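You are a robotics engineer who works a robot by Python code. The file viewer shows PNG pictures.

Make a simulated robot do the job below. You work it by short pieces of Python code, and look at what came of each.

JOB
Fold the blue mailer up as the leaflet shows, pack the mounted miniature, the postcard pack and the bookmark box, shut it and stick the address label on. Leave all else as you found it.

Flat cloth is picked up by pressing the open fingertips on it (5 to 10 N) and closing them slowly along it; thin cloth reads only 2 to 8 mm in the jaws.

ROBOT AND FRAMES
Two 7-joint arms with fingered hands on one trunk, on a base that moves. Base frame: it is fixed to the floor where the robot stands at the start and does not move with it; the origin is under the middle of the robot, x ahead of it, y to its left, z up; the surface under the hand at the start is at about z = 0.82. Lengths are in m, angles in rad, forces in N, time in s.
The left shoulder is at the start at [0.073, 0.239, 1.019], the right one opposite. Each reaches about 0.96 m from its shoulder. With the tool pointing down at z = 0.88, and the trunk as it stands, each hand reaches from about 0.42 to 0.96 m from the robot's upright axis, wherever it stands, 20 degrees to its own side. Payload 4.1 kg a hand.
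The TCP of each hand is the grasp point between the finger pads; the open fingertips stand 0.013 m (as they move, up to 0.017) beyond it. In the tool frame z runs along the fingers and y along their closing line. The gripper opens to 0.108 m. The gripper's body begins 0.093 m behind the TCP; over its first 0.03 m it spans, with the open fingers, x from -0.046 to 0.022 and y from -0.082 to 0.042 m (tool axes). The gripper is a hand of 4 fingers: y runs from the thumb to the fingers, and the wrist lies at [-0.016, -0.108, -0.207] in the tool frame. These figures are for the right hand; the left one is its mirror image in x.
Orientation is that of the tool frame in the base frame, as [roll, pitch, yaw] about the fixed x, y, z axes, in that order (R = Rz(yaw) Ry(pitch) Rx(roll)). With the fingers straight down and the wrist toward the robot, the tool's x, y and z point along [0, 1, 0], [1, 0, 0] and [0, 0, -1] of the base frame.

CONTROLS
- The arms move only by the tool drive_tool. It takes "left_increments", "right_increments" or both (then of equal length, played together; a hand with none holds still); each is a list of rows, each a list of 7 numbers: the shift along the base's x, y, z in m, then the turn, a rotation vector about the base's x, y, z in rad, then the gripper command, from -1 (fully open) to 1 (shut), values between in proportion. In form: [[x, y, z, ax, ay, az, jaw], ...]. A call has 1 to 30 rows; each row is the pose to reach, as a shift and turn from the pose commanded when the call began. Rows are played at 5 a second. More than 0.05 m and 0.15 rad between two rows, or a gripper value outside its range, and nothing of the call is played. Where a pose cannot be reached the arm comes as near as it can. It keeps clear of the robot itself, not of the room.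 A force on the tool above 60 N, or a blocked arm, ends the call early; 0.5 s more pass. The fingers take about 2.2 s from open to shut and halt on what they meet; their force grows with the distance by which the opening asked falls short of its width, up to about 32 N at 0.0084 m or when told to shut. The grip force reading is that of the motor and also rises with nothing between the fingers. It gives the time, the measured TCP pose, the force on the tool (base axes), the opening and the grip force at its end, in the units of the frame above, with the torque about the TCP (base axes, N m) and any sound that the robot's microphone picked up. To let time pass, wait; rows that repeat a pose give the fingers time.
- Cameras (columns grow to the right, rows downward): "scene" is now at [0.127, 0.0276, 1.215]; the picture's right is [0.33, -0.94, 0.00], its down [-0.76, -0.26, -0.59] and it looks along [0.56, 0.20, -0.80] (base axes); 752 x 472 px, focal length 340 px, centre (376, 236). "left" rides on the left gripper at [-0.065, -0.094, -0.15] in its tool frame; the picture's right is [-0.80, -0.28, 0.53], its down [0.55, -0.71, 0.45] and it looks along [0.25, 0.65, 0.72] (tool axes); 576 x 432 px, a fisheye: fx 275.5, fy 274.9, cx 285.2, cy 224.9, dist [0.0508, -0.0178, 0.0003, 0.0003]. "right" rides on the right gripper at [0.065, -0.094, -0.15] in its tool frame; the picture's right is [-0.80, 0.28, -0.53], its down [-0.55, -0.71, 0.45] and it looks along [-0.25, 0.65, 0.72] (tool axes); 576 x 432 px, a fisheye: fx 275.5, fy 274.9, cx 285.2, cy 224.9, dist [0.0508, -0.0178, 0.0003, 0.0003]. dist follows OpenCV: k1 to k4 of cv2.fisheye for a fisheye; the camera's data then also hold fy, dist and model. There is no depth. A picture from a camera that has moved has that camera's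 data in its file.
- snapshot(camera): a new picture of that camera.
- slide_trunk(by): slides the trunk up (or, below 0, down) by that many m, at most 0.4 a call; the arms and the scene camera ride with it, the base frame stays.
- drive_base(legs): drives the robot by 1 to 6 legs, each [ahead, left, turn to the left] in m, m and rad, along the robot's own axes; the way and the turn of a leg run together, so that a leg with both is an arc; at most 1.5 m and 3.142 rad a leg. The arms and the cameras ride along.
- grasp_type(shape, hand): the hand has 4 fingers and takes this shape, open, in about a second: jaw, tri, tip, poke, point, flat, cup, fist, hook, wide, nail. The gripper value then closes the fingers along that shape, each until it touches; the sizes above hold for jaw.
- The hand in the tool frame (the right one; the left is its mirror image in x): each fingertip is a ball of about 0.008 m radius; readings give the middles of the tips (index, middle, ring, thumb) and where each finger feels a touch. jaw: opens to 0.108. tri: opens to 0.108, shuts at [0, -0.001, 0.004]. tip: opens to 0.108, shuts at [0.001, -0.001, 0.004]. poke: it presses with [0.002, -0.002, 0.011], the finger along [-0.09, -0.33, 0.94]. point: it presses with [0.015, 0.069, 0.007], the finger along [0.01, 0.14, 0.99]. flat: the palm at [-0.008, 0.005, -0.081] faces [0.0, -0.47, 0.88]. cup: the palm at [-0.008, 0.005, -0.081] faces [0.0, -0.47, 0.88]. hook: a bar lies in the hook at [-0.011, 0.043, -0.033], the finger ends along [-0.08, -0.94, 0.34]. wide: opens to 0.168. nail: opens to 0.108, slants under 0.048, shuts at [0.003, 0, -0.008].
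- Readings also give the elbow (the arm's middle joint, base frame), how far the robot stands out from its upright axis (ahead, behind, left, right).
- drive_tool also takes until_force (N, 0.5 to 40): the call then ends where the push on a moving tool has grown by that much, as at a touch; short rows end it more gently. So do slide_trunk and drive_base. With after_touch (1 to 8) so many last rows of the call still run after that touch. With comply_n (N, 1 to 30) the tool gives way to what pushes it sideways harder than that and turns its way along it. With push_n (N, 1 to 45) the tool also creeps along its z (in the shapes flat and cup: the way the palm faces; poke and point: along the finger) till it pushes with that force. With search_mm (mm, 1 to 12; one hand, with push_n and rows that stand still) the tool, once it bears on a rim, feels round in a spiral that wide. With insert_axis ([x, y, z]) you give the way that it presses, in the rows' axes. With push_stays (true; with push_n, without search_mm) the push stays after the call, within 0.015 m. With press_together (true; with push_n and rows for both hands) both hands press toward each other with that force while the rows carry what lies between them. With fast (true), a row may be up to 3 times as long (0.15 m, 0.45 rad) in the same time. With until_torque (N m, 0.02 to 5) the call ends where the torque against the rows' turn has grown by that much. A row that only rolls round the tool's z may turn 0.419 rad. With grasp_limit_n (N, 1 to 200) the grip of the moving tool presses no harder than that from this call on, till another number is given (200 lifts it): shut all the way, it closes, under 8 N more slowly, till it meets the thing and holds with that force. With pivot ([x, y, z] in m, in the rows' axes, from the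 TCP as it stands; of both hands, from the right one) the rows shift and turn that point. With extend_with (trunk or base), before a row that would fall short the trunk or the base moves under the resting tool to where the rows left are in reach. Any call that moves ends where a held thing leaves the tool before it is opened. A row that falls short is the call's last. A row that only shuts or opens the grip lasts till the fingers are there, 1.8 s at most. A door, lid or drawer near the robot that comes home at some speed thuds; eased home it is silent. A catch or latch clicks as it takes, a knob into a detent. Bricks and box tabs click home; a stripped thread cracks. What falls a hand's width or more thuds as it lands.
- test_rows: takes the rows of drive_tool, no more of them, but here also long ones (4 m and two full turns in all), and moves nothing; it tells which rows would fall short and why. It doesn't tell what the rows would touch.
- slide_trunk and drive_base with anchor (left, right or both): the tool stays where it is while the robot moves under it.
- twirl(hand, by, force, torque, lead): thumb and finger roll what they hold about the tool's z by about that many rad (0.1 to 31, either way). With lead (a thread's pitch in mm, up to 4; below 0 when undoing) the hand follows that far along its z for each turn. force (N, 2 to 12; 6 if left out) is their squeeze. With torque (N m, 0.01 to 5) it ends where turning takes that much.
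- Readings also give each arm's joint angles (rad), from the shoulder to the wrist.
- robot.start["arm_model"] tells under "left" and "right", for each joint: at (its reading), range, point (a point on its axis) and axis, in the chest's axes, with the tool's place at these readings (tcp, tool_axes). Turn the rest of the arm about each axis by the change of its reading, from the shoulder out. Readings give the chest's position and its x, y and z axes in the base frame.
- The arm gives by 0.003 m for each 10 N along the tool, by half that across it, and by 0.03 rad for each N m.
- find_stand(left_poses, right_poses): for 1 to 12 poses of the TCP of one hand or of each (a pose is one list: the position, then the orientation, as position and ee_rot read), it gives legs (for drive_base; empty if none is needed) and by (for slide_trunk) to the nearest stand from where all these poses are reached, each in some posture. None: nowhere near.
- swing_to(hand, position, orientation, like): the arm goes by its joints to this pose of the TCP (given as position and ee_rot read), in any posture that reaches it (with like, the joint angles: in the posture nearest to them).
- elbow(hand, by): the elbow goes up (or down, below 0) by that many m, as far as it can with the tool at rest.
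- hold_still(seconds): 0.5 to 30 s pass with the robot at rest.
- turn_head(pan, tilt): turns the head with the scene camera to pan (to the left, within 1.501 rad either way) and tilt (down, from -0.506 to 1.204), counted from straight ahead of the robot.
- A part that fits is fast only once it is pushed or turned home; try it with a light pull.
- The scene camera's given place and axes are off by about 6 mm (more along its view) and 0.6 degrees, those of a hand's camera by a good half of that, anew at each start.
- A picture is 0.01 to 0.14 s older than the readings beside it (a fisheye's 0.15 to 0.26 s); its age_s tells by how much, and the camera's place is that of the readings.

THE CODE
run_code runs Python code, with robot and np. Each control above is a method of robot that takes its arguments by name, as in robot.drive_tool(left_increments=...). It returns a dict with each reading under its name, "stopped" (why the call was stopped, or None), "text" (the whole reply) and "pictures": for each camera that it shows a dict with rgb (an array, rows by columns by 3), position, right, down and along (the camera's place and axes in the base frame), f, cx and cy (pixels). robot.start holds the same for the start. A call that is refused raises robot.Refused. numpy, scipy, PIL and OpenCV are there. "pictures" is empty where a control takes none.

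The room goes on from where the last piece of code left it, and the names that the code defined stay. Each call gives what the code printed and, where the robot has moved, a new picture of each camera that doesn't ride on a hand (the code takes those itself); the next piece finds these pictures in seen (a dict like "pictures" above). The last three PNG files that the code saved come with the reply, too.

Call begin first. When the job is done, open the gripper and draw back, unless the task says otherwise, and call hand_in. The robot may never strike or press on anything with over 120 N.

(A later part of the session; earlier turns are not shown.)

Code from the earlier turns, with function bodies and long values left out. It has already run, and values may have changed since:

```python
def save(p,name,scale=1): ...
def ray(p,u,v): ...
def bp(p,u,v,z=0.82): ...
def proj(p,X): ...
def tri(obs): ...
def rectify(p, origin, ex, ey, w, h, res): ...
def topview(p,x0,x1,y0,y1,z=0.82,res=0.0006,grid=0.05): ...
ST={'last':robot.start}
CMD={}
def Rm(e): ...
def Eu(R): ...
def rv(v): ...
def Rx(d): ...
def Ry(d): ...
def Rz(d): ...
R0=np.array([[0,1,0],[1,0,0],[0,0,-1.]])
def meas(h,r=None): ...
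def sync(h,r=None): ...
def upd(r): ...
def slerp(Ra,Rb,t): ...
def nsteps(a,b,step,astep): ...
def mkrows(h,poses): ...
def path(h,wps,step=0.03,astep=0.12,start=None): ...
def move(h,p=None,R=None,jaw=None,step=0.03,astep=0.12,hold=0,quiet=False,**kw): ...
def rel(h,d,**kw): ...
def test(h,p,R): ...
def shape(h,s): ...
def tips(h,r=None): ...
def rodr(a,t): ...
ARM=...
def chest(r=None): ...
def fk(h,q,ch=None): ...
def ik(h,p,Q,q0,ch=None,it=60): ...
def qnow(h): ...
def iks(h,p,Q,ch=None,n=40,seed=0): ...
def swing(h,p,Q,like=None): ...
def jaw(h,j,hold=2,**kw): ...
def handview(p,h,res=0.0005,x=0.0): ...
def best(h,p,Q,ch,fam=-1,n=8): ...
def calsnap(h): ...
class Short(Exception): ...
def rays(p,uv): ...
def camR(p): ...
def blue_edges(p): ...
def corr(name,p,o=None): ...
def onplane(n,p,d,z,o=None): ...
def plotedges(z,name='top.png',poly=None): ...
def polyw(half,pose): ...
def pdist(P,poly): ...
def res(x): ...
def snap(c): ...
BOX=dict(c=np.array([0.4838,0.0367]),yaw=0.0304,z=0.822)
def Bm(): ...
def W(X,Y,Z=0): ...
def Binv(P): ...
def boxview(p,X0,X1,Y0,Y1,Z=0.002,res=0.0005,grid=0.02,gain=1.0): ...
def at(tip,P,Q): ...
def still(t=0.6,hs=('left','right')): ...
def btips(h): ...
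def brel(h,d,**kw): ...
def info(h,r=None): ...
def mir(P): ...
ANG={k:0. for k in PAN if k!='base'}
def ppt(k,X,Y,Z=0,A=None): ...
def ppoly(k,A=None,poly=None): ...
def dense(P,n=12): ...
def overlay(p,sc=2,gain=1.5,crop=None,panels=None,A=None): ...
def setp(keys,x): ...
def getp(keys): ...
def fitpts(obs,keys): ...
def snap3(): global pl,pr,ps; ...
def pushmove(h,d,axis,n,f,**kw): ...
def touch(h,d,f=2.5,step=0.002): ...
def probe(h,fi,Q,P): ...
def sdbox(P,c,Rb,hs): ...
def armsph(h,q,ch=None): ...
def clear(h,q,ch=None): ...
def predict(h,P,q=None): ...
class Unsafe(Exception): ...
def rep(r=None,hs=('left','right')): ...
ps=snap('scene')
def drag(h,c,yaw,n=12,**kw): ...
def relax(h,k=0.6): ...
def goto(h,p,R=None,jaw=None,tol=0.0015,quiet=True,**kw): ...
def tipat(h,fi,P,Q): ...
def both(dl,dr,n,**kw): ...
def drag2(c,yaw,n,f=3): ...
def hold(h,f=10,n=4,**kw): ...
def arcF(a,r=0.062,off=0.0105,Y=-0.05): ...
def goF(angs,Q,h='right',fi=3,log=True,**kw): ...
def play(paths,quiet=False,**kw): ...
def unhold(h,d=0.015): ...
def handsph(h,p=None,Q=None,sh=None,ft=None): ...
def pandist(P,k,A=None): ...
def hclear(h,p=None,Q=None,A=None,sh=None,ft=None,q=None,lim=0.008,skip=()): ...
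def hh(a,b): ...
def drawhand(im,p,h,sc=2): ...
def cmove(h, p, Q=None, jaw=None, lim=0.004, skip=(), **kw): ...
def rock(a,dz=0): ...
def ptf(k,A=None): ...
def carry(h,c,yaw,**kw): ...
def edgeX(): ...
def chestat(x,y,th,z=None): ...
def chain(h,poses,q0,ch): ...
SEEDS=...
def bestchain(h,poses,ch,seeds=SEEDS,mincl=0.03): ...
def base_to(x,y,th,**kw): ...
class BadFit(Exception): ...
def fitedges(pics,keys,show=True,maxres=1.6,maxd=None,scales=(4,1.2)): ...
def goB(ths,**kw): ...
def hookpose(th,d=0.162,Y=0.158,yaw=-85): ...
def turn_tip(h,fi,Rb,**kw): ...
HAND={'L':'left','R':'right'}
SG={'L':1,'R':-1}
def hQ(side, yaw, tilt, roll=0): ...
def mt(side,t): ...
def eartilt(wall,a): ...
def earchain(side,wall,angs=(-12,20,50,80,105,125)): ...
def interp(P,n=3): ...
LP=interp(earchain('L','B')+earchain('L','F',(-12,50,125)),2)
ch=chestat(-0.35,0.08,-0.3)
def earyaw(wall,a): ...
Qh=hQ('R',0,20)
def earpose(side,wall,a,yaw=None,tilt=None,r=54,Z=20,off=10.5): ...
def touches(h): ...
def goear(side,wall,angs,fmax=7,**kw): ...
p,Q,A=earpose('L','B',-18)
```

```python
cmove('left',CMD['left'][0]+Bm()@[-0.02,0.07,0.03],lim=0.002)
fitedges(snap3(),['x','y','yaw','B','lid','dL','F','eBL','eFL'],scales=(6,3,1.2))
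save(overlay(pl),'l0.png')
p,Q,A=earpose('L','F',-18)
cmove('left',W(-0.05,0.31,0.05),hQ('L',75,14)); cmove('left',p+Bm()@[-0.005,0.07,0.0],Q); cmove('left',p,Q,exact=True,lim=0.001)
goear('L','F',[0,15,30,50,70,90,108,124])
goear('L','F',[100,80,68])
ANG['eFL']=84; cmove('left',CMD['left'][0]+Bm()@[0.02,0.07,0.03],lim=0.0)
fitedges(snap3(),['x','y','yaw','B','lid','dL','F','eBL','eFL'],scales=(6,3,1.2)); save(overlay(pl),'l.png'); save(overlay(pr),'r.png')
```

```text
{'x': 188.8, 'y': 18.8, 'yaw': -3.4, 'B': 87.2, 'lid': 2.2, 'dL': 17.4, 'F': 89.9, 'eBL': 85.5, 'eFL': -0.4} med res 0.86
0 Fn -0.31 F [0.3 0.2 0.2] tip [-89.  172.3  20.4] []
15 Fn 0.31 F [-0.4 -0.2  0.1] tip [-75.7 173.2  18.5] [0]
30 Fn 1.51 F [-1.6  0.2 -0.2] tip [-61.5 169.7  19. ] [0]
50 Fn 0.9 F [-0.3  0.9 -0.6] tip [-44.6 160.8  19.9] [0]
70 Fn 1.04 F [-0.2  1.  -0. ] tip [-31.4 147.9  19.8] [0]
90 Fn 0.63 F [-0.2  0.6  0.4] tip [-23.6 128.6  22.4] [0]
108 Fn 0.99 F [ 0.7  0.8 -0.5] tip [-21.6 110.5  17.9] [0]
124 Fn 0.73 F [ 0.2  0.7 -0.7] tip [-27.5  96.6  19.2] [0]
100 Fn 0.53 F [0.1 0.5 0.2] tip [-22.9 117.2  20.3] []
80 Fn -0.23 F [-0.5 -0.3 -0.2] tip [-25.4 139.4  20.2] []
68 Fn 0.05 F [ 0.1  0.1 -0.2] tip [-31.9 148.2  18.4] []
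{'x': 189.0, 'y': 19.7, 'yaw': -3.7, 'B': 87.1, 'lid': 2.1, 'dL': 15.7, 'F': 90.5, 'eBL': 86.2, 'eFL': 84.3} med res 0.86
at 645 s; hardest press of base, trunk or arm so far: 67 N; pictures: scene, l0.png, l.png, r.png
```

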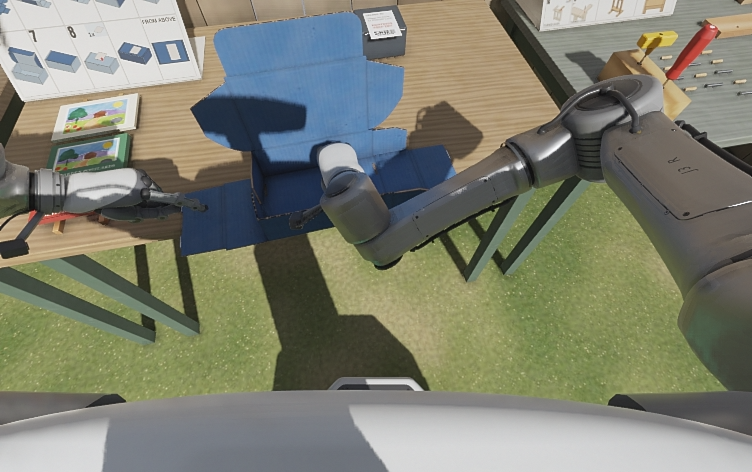

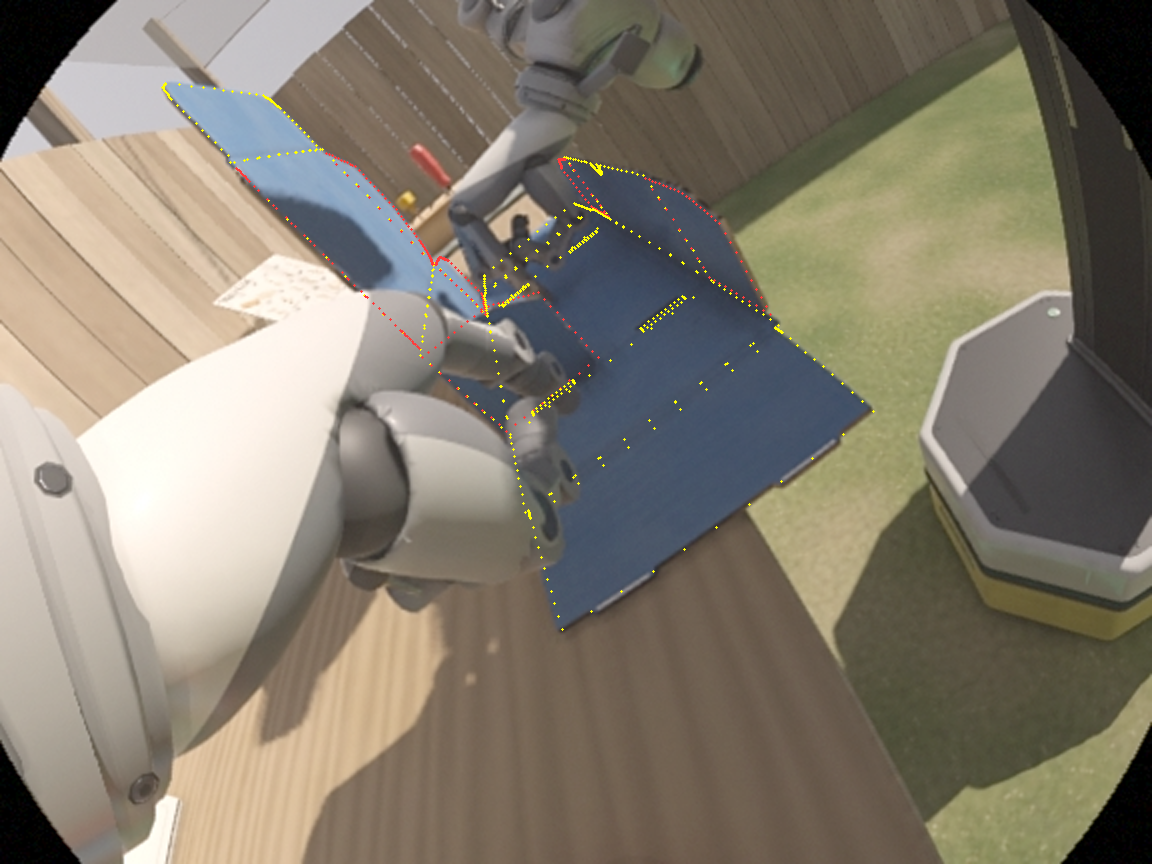

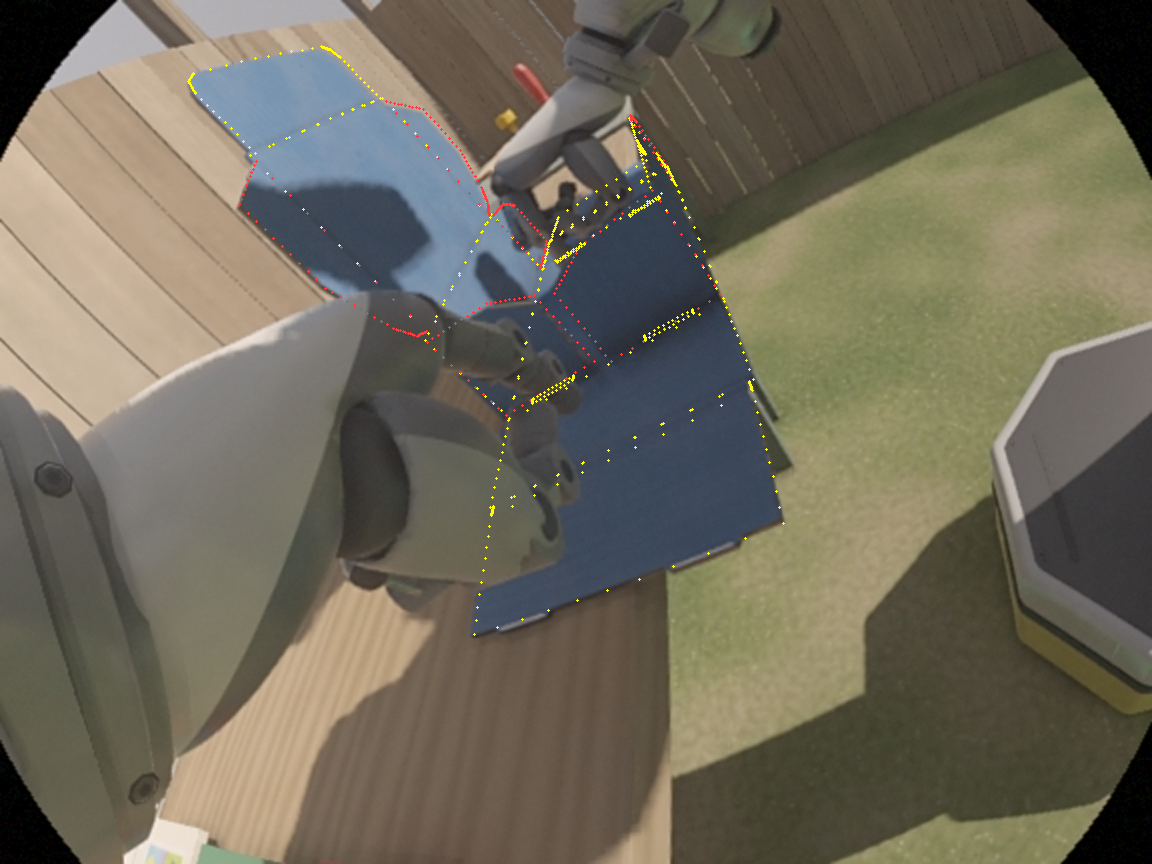

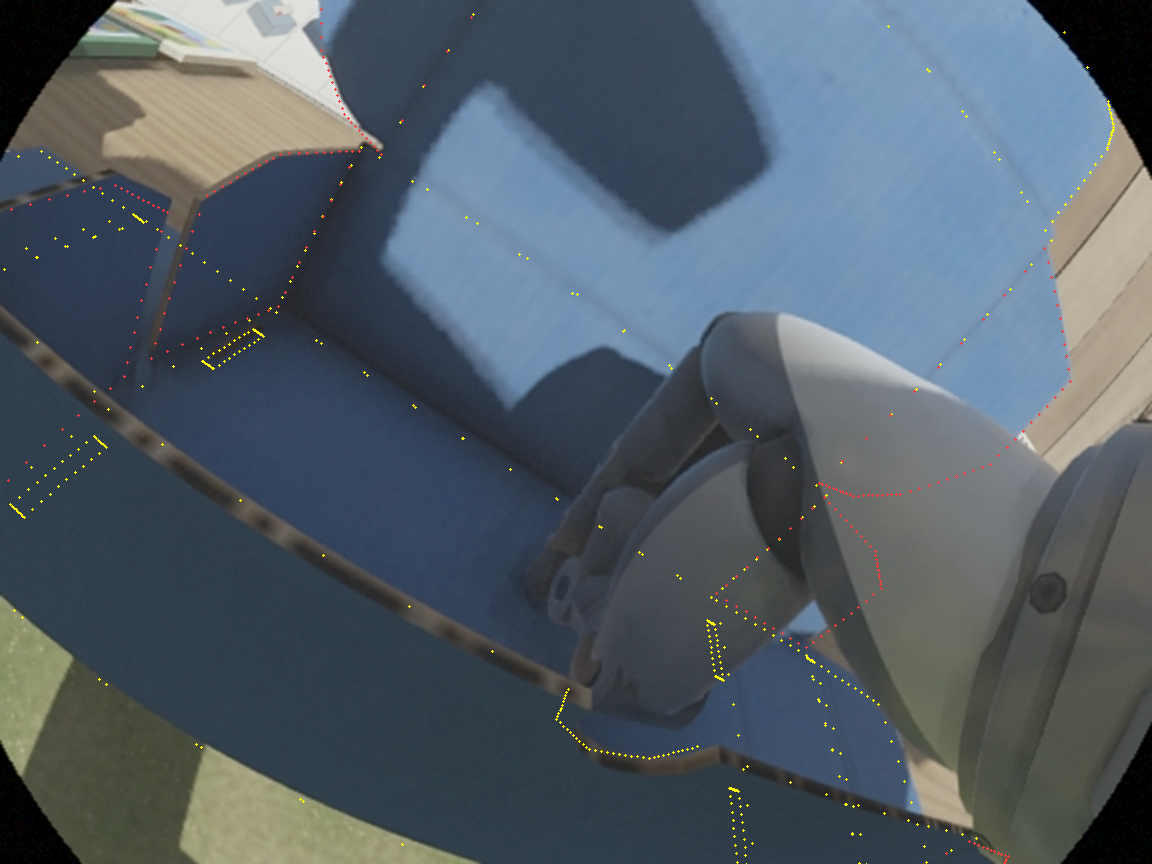

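```python
cmove('left',W(-0.04,0.30,0.16),hQ('L',70,5)); shape('left','jaw'); jaw('left',0.25); sync('left'); FTL=np.array(ST['last']['left_fingertips']); print(FTL,ST['last']['left_finger_gap'])
def twistpose(a,Z=0.183,gapb=0.0):
    A={**ANG,'dL':a}; d=77+Z*1000
    Pi=ppt('lid',d,114,-10.5-gapb,A); L=np.linalg.norm((FTL[0]-FTL[3])[:2])
    best_=None
    for r in np.arange(30,70,0.5):
        Pt=ppt('dL',d,110+r,10.5+gapb,A); e=abs(np.linalg.norm((Pt-Pi)[:2])-L)
        if best_ is None or e<best_[0]: best_=(e,Pt,r)
    v=(Pi-best_[1])[:2]; t=(R0@(FTL[0]-FTL[3]))[:2]; Q=rv([0,0,np.arctan2(v[1],v[0])-np.arctan2(t[1],t[0])])@R0
    return at(FTL[0],Pi,Q),Q,A,best_[2]
q=qnow('left')
for a,Z,g in [(16,0.24,6),(16,0.183,6),(16,0.183,0),(0,0.183,0),(-15,0.183,0),(-28,0.183,0)]:
    p,Q,A,r_=twistpose(a,Z,g); q,e=ik('left',p,Q,q); print(a,r_,np.degrees(Eu(Q)[2]).round(),q.round(2),round(e,3),hclear('left',p,Q,A,q=q,lim=0.006),hh(handsph('left',p,Q),handsph('right')))
```

```text
[[-0.0078  0.028   0.0052]
 [ 0.0099  0.0279  0.0032]
 [ 0.0272  0.0287 -0.0001]
 [ 0.0018 -0.029   0.0033]] 0.0408
16 46.5 57.0 [ 1.14  1.4  -1.    2.34  1.13 -1.19  1.03] 0.0 {} (183, 'idx3', 'palm')
16 46.5 57.0 [ 1.03  1.37 -1.05  2.34  0.96 -1.13  1.07] 0.0 {'tuck': (2, 'palm'), 'dL': (6, 'th3')} (152, 'idx3', 'palm')
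16 54.5 44.0 [ 1.04  1.42 -1.05  2.3   1.12 -0.97  0.77] 0.0 {'lid': (1, 'idx1'), 'tuck': (-1, 'palm'), 'dL': (0, 'th3')} (149, 'idx3', 'palm')
0 58.0 27.0 [ 1.09  1.43 -1.07  2.2   1.43 -0.85  0.29] 0.0 {'lid': (0, 'idx1'), 'tuck': (0, 'palm'), 'dL': (0, 'th3')} (149, 'idx3', 'palm')
-15 61.0 11.0 [ 1.13  1.39 -1.05  2.06  1.76 -0.9  -0.21] 0.0 {'lid': (-2, 'idx1'), 'tuck': (0, 'idx1'), 'dL': (-1, 'idx2')} (149, 'idx3', 'palm')
-28 63.5 -4.0 [ 1.15  1.32 -1.01  1.92  1.97 -1.04 -0.59] 0.0 {'lid': (-3, 'idx1'), 'tuck': (-1, 'idx1'), 'dL': (-3, 'idx2')} (149, 'idx3', 'palm')
at 649 s; hardest press of base, trunk or arm so far: 67 N; pictures: scene
```

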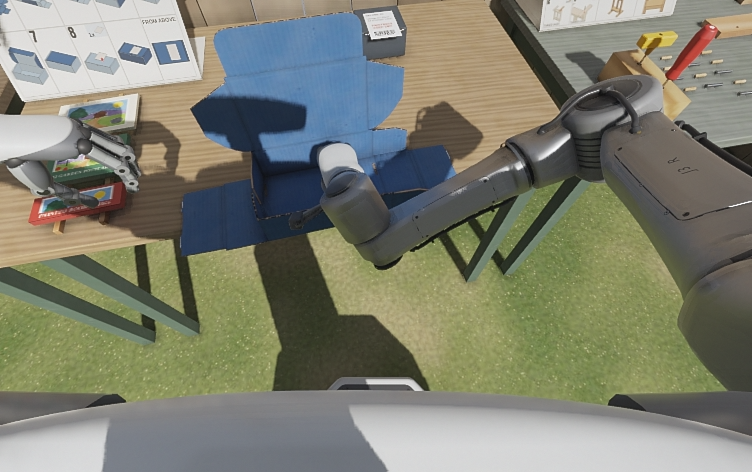

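```python
jaw('left',0.40); sync('left'); FTL=np.array(ST['last']['left_fingertips']); print(ST['last']['left_finger_gap'])
def twistpose(a,Z=0.186,gapb=0.0):
    A={**ANG,'dL':a}; d=77+Z*1000
    Pi=ppt('dL',d,122,-10.5-gapb,A); Q0=Ry(-6)@R0; t=(Q0@(FTL[0]-FTL[3]))[:2]; L=np.linalg.norm(t)
    r=np.sqrt(max(L**2*1e6-(21+2*gapb)**2,1)); Pt=ppt('dL',d,122+r,10.5+gapb,A)
    v=(Pi-Pt)[:2]; Q=rv([0,0,np.arctan2(v[1],v[0])-np.arctan2(t[1],t[0])])@Q0
    return at(FTL[0],Pi,Q),Q,A,r
for a,Z,g in [(16,0.186,6),(16,0.186,0),(0,0.186,0),(-28,0.186,0)]:
    p,Q,A,r_=twistpose(a,Z,g); print(a,round(r_),np.degrees(Eu(Q)[2]).round(),hclear('left',p,Q,A,lim=0.006))
p,Q,A,_=twistpose(16,0.186,7)
cmove('left',p+Bm()@[-0.08,0.10,0.06],Q); cmove('left',p+[0,0,0.06],Q); cmove('left',p,Q,exact=True,lim=0.002,step=0.012)
for a,g in [(16,0),(5,0),(-8,0),(-18,0),(-26,0)]:
    p,Q,A,_=twistpose(a,0.186,g); r=move('left',p,Q,astep=0.06,hold=2,quiet=True); print(a,r['left_mean force'],r['left_torque'],touches('left'))
ANG['dL']=-22; snap3(); save(overlay(pl),'l0.png'); save(overlay(pr),'r0.png')
p,Q,A,_=twistpose(0,0.186,7); move('left',p,Q,astep=0.06,hold=2,quiet=True); print(touches('left'))
ANG['dL']=0; fitedges(snap3(),['x','y','yaw','B','lid','dL'],scales=(6,3,1.2)); save(overlay(pr),'r.png')
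```

```text
0.0321
16 32 70.0 {'dL': (6, 'th3')}
16 41 51.0 {'lid': (4, 'idx1'), 'dL': (0, 'th3')}
0 41 35.0 {'lid': (4, 'idx1'), 'dL': (0, 'th3')}
-28 41 7.0 {'lid': (4, 'idx1'), 'dL': (0, 'th3')}
Traceback (most recent call last):
  File "code50", line 13, in cmove
    return move(h,p,Q,jaw,**kw)
  File "code3", line 59, in move
    return play({h:P},quiet=quiet,**kw)
  File "code45", line 8, in play
    with contextlib.redirect_stdout(buf): r=_play3(paths,quiet=quiet,**kw)
                                            ~~~~~~^^^^^^^^^^^^^^^^^^^^^^^^
  File "code34", line 40, in play
    if e>0.004: raise Unsafe(f'{h} row {i} ik {e} {q}')
                ^^^^^^^^^^^^^^^^^^^^^^^^^^^^^^^^^^^^^^^
Unsafe: left row 8 ik 0.008529999223828084 [-0.1523  2.5356 -0.3311  2.4833  0.146  -0.3475  2.3101]
at 650 s; hardest press of base, trunk or arm so far: 67 N; pictures: scene
```

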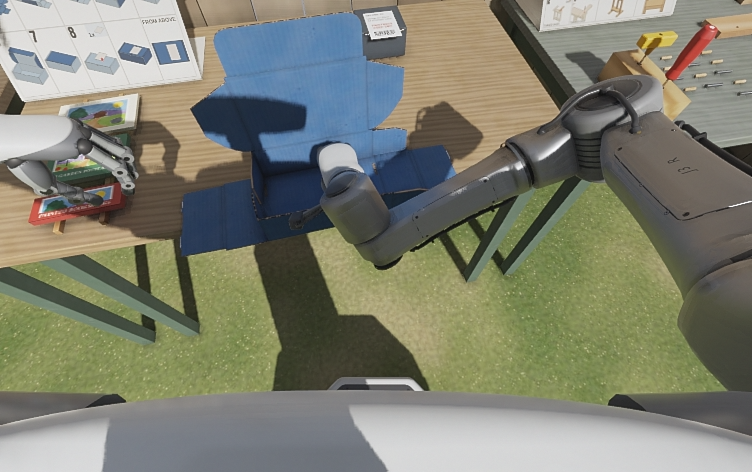

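```python
p,Q,A,_=twistpose(16,0.186,7); print(qnow('left'))
cmove('left',p+Bm()@[0.0,0.12,0.0],Q); print(qnow('left'),ST['last']['left_elbow'])
if qnow('left')[0]<0.7: 
    r=upd(robot.elbow(hand='left',by=-0.08)); sync('left'); print(qnow('left'),r['left_elbow'])
cmove('left',p+Bm()@[0.0,0.06,0.05],Q); cmove('left',p+[0,0,0.05],Q); cmove('left',p,Q,exact=True,lim=0.002,step=0.012); print(qnow('left'))
for a,g in [(16,0),(5,0),(-8,0),(-18,0),(-26,0)]:
    p,Q,A,_=twistpose(a,0.186,g); r=move('left',p,Q,astep=0.06,hold=2,quiet=True); print(a,r['left_mean force'],r['left_torque'],touches('left'))
ANG['dL']=-22; snap3(); save(overlay(pl),'l0.png'); save(overlay(pr),'r0.png')
p,Q,A,_=twistpose(0,0.186,7); move('left',p,Q,astep=0.06,hold=2,quiet=True); print(touches('left'))
ANG['dL']=0; fitedges(snap3(),['x','y','yaw','B','lid','dL'],scales=(6,3,1.2)); save(overlay(pr),'r.png')
```

```text
[ 0.927  2.004 -1.18   2.388  2.182 -0.504 -0.707]
[ 0.862  1.719 -1.101  2.431  0.719 -0.932  1.36 ] [-0.0154, 0.6123, 1.2711]
[ 1.002  1.337 -1.122  2.436  0.668 -1.333  1.473]
16 [-0.19, -0.06, -0.08] [0.01, -0.02, 0.02] []
5 [-0.19, -0.09, -0.38] [-0.01, 0.02, 0.01] [0, 3]
-8 [0.24, 0.24, 0.25] [0.02, 0.0, 0.06] [0, 3]
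-18 [-0.14, -0.38, -0.66] [0.01, 0.0, 0.05] [0, 3]
-26 [-0.31, 0.8, -1.03] [-0.02, 0.07, 0.09] [0, 3]
[]
{'x': 192.8, 'y': 17.8, 'yaw': -3.3, 'B': 86.1, 'lid': 2.1, 'dL': -1.0} med res 1.29
at 672 s; hardest press of base, trunk or arm so far: 67 N; pictures: scene, l0.png, r0.png, r.png
```

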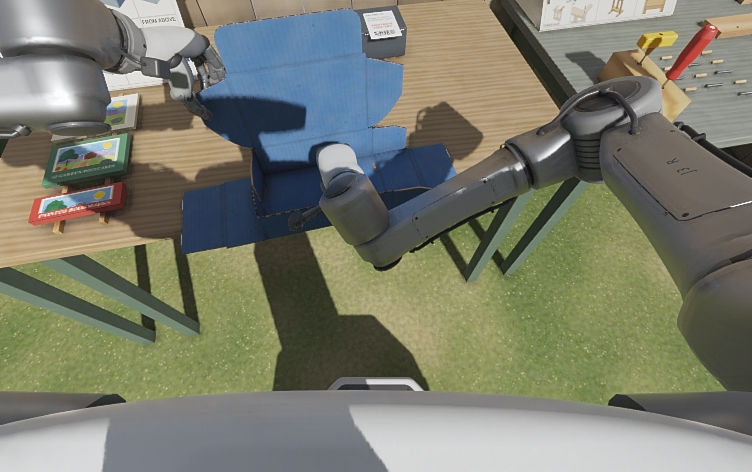

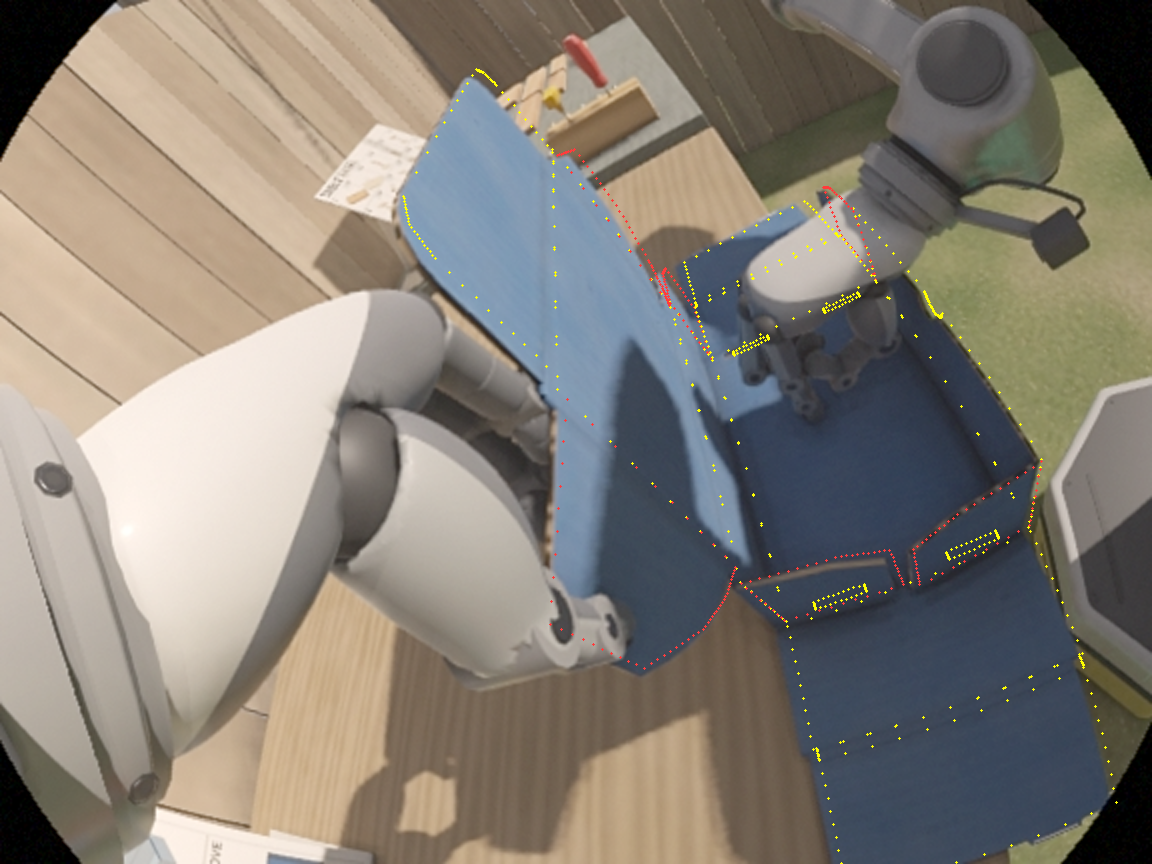

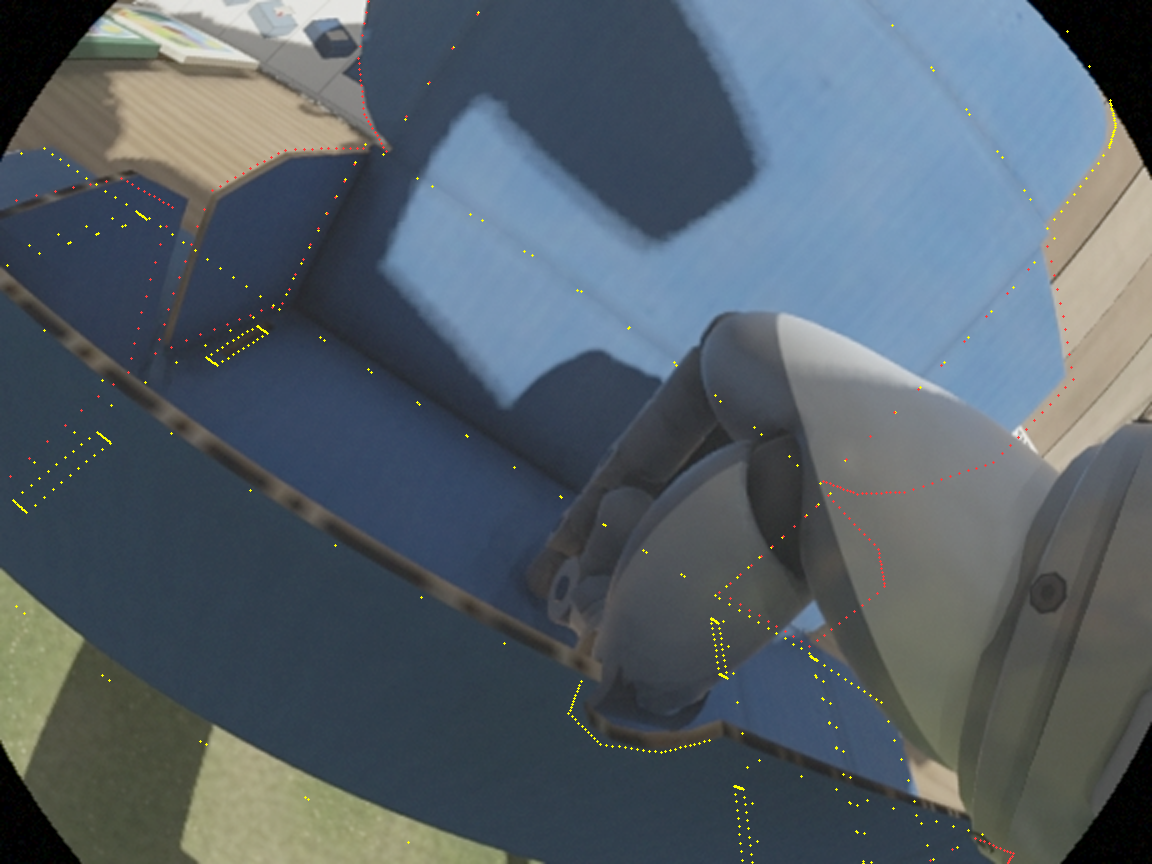

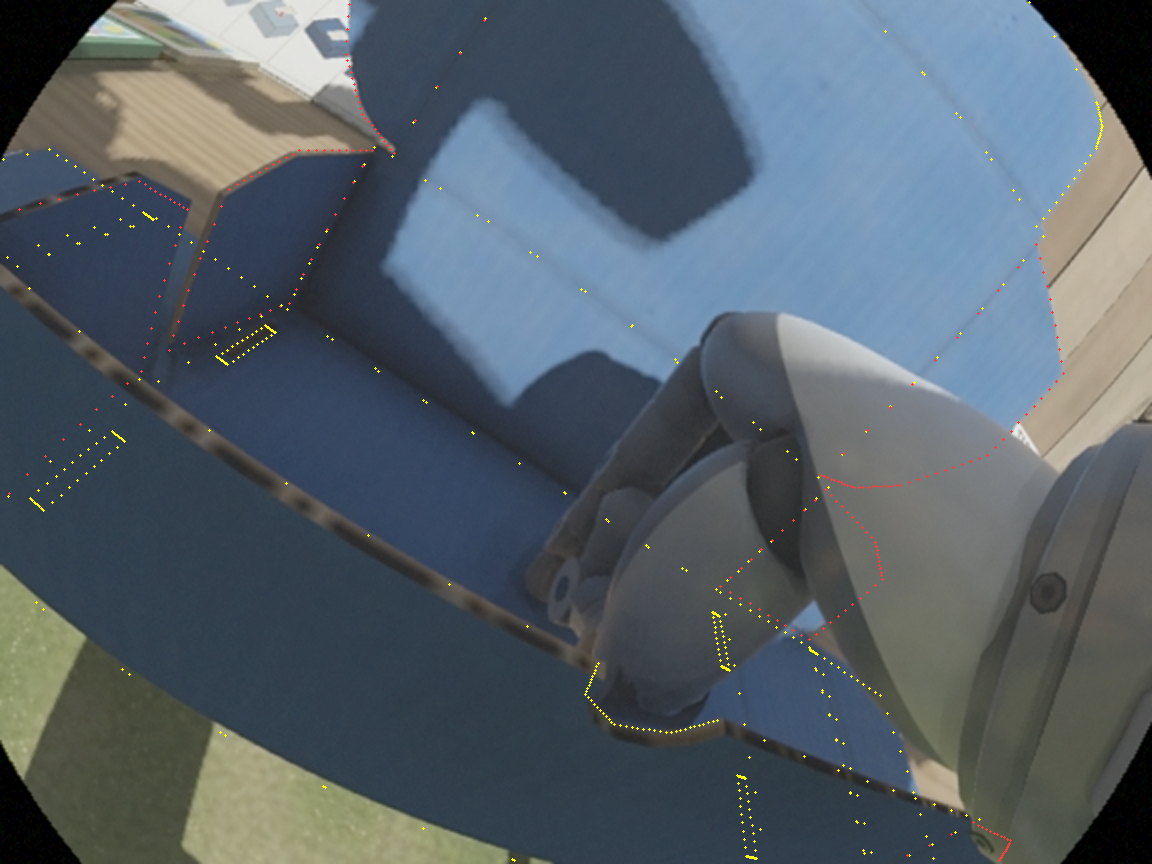

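```python
cmove('left',CMD['left'][0]+[0,0,0.05],lim=0.0); cmove('left',CMD['left'][0]+Bm()@[0,0.10,0])
cmove('left',W(0.02,0.25,0.15),hQ('L',45,10))
unhold('right'); cmove('right',CMD['right'][0]+[0,0,0.11],lim=0.002)
cmove('right',W(-0.03,-0.15,0.15),hQ('R',30,10)); cmove('right',W(0.02,-0.27,0.15),hQ('R',45,10))
def stand(X,Y,th,**kw):
    P=W(X,Y); return base_to(P[0],P[1],BOX['yaw']+th,**kw)
stand(-0.546,-0.031,0.242,anchor='both'); rep()
for h in ARM: print(qnow(h),ST['last'][h+'_elbow'],clear(h,qnow(h)))
fitedges(snap3(),['x','y','yaw','B','lid','dL','F','eBL','eFL'],scales=(6,3,1.2)); save(overlay(ps),'s.png')
```

```text
base [-0.3539, 0.0219, 0.19] None
L box [ 19.3 246.6 148.6] F [0.8, -0.3, -0.6] T [-0.01, 0.03, -0.02] gap 0.0325 gf 0.1 err [0. 0. 0.]
R box [  18.6 -272.1  149.4] F [-0.2, 0.1, 0.8] T [0.0, -0.02, 0.0] gap 0.0 gf 0.0 err [0. 0. 0.]
[ 1.145  1.19  -1.25   2.121  1.251 -0.609  0.265] [-0.1202, 0.6008, 1.1953] (np.float64(0.22295534789262966), 'items', 3)
[ 1.299  1.892 -1.881  2.381  0.534 -0.215  0.965] [-0.1334, -0.5549, 1.3094] (np.float64(0.24583366017627095), 'table', 3)
{'x': 196.0, 'y': 17.0, 'yaw': -2.8, 'B': 89.2, 'lid': -0.9, 'dL': -4.0, 'F': 90.5, 'eBL': 86.3, 'eFL': 84.3} med res 0.54
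at 687 s; hardest press of base, trunk or arm so far: 67 N; pictures: scene, s.png
```

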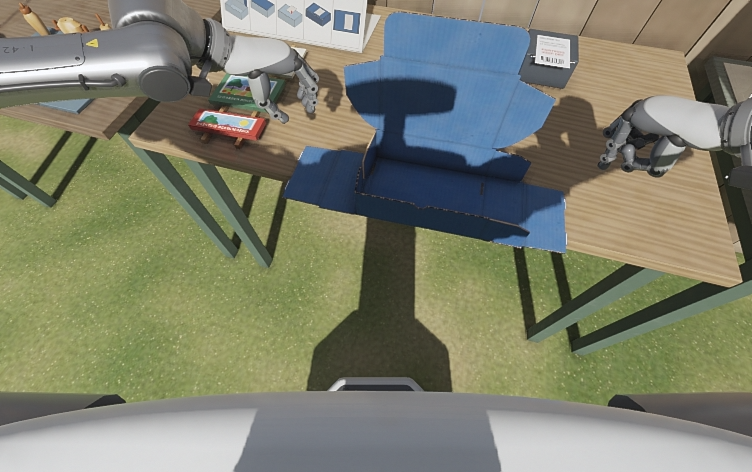

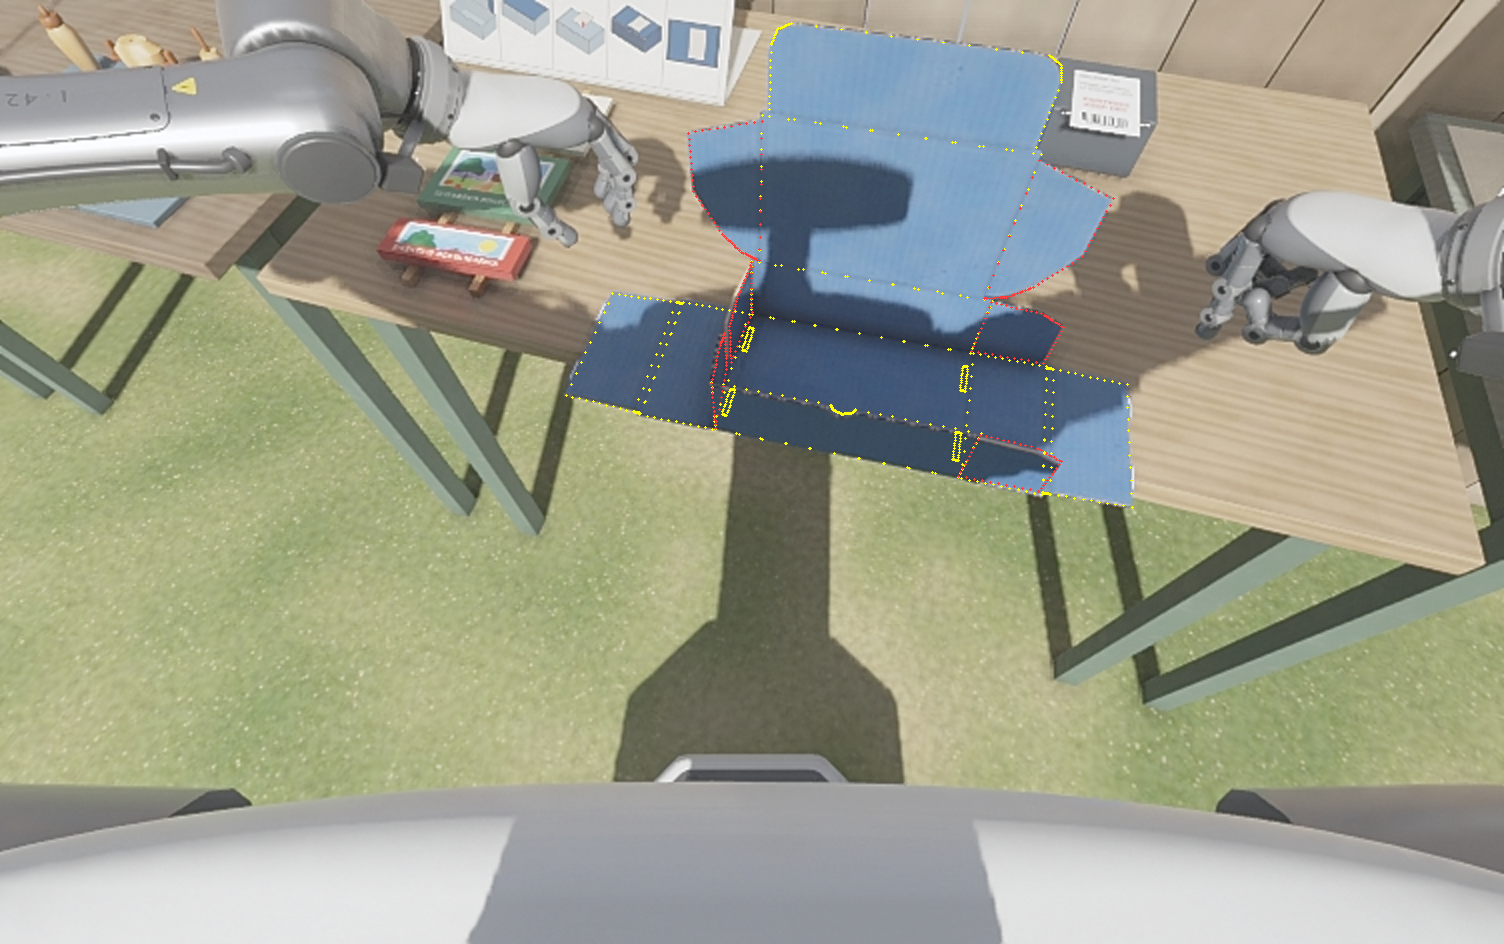

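```python
shape('left','poke'); shape('right','point'); sync('left'); sync('right')
r=upd(robot.elbow(hand='right',by=-0.2)); sync('right'); print(qnow('right'),r['right_elbow'])
def holdbase(side,X=0.018,Y=0.02,f=16):
    h=HAND[side]; s=SG[side]; Qh=hQ(side,0,20)
    cmove(h,tipat(h,0,W(-0.04,s*0.16,0.135),Qh),Qh)
    cmove(h,tipat(h,0,W(X-0.01,s*Y,0.125),Qh),Qh)
    cmove(h,tipat(h,0,W(X,s*Y,0.022),Qh),Qh,exact=True,lim=0.002); touch(h,[0,0,-0.02],3); hold(h,f,n=6); info(h)
holdbase('L',X=0.022)
p,Q,A=earpose('R','B',-18)
cmove('right',W(0.04,-0.30,0.10),hQ('R',85,14)); print(qnow('right'))
fitedges(snap3(),['x','y','yaw','B','lid','F'],scales=(6,3,1.2))
for wall in 'BF':
    q=qnow('right')
    for a in [-12,20,60,100,125]:
        p,Q,A=earpose('R',wall,a); q,e=ik('right',p,Q,q); print(wall,a,q.round(2),round(clear('right',q)[0],3),hclear('right',p,Q,A,lim=0.006),hh(handsph('right',p,Q),handsph('left')))
```

```text
[-0.147  1.375  0.052  2.409  1.164 -0.853  0.291] [-0.1708, -0.5761, 1.1245]
L [19.7 24.  11.6] F [-2.97, 1.41, 13.88] idx [21.3 22.   8.5] th [-0.  18.1 51.3] touch [[-0.0055, 0.0032, 0.0116], None, None, None] None
[ 0.14   1.271 -0.056  1.901  2.018 -1.178 -0.962]
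{'x': 190.8, 'y': 17.2, 'yaw': -2.1, 'B': 85.8, 'lid': 2.0, 'F': 90.8} med res 1.37
B -12 [ 0.68  0.88 -0.44  1.23  1.9  -1.58 -1.45] 0.094 {'eBR': (1, 'idx3')} (187, 'idx3', 'idx2')
B 20 [ 0.52  0.96 -0.39  1.48  1.92 -1.44 -1.31] 0.094 {'eBR': (1, 'idx3')} (181, 'idx3', 'idx2')
B 60 [ 0.35  1.04 -0.36  1.76  1.87 -1.21 -1.09] 0.094 {'eBR': (1, 'idx3')} (158, 'idx3', 'idx2')
B 100 [ 0.22  1.03 -0.34  1.94  1.77 -0.97 -0.91] 0.078 {'eBR': (1, 'idx3')} (122, 'idx3', 'idx2')
B 125 [ 0.16  1.   -0.36  2.01  1.64 -0.82 -0.77] 0.068 {'eBR': (1, 'idx3')} (99, 'idx3', 'idx2')
F -12 [-0.41  1.2  -0.19  2.46  1.09 -0.6  -0.24] 0.128 {'eFR': (1, 'idx3')} (136, 'idx3', 'cam')
F 20 [-0.27  1.29 -0.26  2.37  1.3  -0.56 -0.37] 0.107 {'eFR': (1, 'idx3')} (145, 'idx3', 'cam')
F 60 [ 0.    1.31 -0.4   2.24  1.56 -0.63 -0.59] 0.094 {'eFR': (1, 'idx3')} (145, 'idx3', 'cam')
F 100 [ 0.18  1.19 -0.46  2.07  1.83 -0.78 -0.91] 0.078 {'eFR': (1, 'idx3')} (118, 'idx3', 'th2')
F 125 [ 0.24  1.11 -0.47  2.    1.92 -0.88 -1.04] 0.068 {'eFR': (1, 'idx3')} (95, 'idx3', 'th2')
at 706 s; hardest press of base, trunk or arm so far: 67 N; pictures: scene
```

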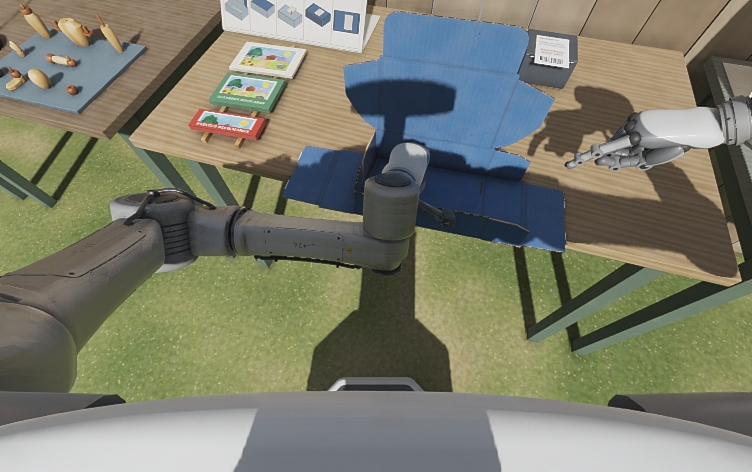

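```python
fitedges([ps,pr],['x','y','yaw','B','lid','F'],scales=(6,3,1.2))
p,Q,A=earpose('R','B',-18)
cmove('right',p+Bm()@[0.0,-0.06,0.04],Q); cmove('right',p+Bm()@[0.0,-0.04,0.0],Q); cmove('right',p,Q,exact=True,lim=0.001)
assert goear('R','B',[0,20,40,65,90,108,124,100,80,68])
ANG['eBR']=85; cmove('right',CMD['right'][0]+Bm()@[-0.02,-0.07,0.03],lim=0.0)
snap3(); fitedges([ps,pr],['x','y','yaw','B','lid','F','eBR'],scales=(6,3,1.2))
p,Q,A=earpose('R','F',-18)
cmove('right',W(-0.05,-0.31,0.05),hQ('R',75,14)); cmove('right',p+Bm()@[-0.005,-0.07,0.0],Q); cmove('right',p,Q,exact=True,lim=0.001)
assert goear('R','F',[0,20,40,65,90,108,124,100,80,68])
ANG['eFR']=84; cmove('right',CMD['right'][0]+Bm()@[0.02,-0.07,0.03],lim=0.0)
snap3(); fitedges([ps,pr],['x','y','yaw','B','lid','F','eBR','eFR'],scales=(6,3,1.2)); save(overlay(pl),'l.png'); save(overlay(pr),'r.png')
```

```text
{'x': 196.7, 'y': 18.9, 'yaw': -3.0, 'B': 88.6, 'lid': -0.2, 'F': 87.8} med res 0.45
0 Fn -0.21 F [-0.2  0.4  0.4] tip [  89.9 -172.1   19.5] []
20 Fn 0.52 F [0.8 0.7 0.5] tip [  71.1 -171.9   20.8] [0]
40 Fn 0.72 F [ 0.6 -0.4  0.5] tip [  49.8 -164.2   19.2] [0]
65 Fn 1.25 F [ 0.8 -1.   0.4] tip [  32.6 -148.9   18.9] [0]
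90 Fn 0.71 F [ 0.3 -0.7  0.2] tip [  23.8 -125.5   19.4] [0]
108 Fn 0.56 F [-0.1 -0.5  0.5] tip [  23.2 -109.6   18.3] [0]
124 Fn 0.86 F [-0.5 -0.7 -0.2] tip [ 27.1 -95.8  20.1] [0]
100 Fn 0.46 F [-0.4 -0.4 -0.1] tip [  25.4 -117.8   18.5] []
80 Fn 0.15 F [-0.1 -0.2  0.2] tip [  24.5 -137.    20.4] []
68 Fn 0.19 F [ 0.1 -0.1 -0.2] tip [  30.7 -146.5   20.3] []
{'x': 196.5, 'y': 18.3, 'yaw': -3.0, 'B': 90.0, 'lid': 0.7, 'F': 86.3, 'eBR': 88.8} med res 0.33
0 Fn 0.25 F [-0.3 -0.1  0.1] tip [ -86.6 -170.9   19.1] []
20 Fn 1.2 F [-1.3  0.  -0.1] tip [ -69.3 -172.6   18.9] [0]
40 Fn 0.8 F [-0.6 -0.5 -0.2] tip [ -50.6 -166.1   19.7] [0]
65 Fn 1.39 F [-0.6 -1.3 -0.3] tip [ -34.  -148.3   21.1] [0]
90 Fn 0.77 F [ 0.2 -0.8 -0.2] tip [ -24.4 -127.2   17.8] [0]
108 Fn 0.23 F [-0.2 -0.3 -0.3] tip [ -22.8 -112.4   19. ] [0]
124 Fn 0.8 F [ 0.9 -0.4 -0.5] tip [-28.4 -96.2  18.7] [0]
100 Fn 0.71 F [ 0.2 -0.7 -0.1] tip [ -22.6 -119.1   17.6] [0]
80 Fn -0.16 F [0.1 0.1 0.2] tip [ -27.7 -135.2   19.2] []
68 Fn -0.06 F [ 0.   0.1 -0. ] tip [ -32.5 -148.5   19.2] []
{'x': 195.5, 'y': 17.4, 'yaw': -3.0, 'B': 89.4, 'lid': 1.2, 'F': 86.3, 'eBR': 89.2, 'eFR': 84.0} med res 0.47
at 742 s; hardest press of base, trunk or arm so far: 67 N; pictures: scene, l.png, r.png
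```

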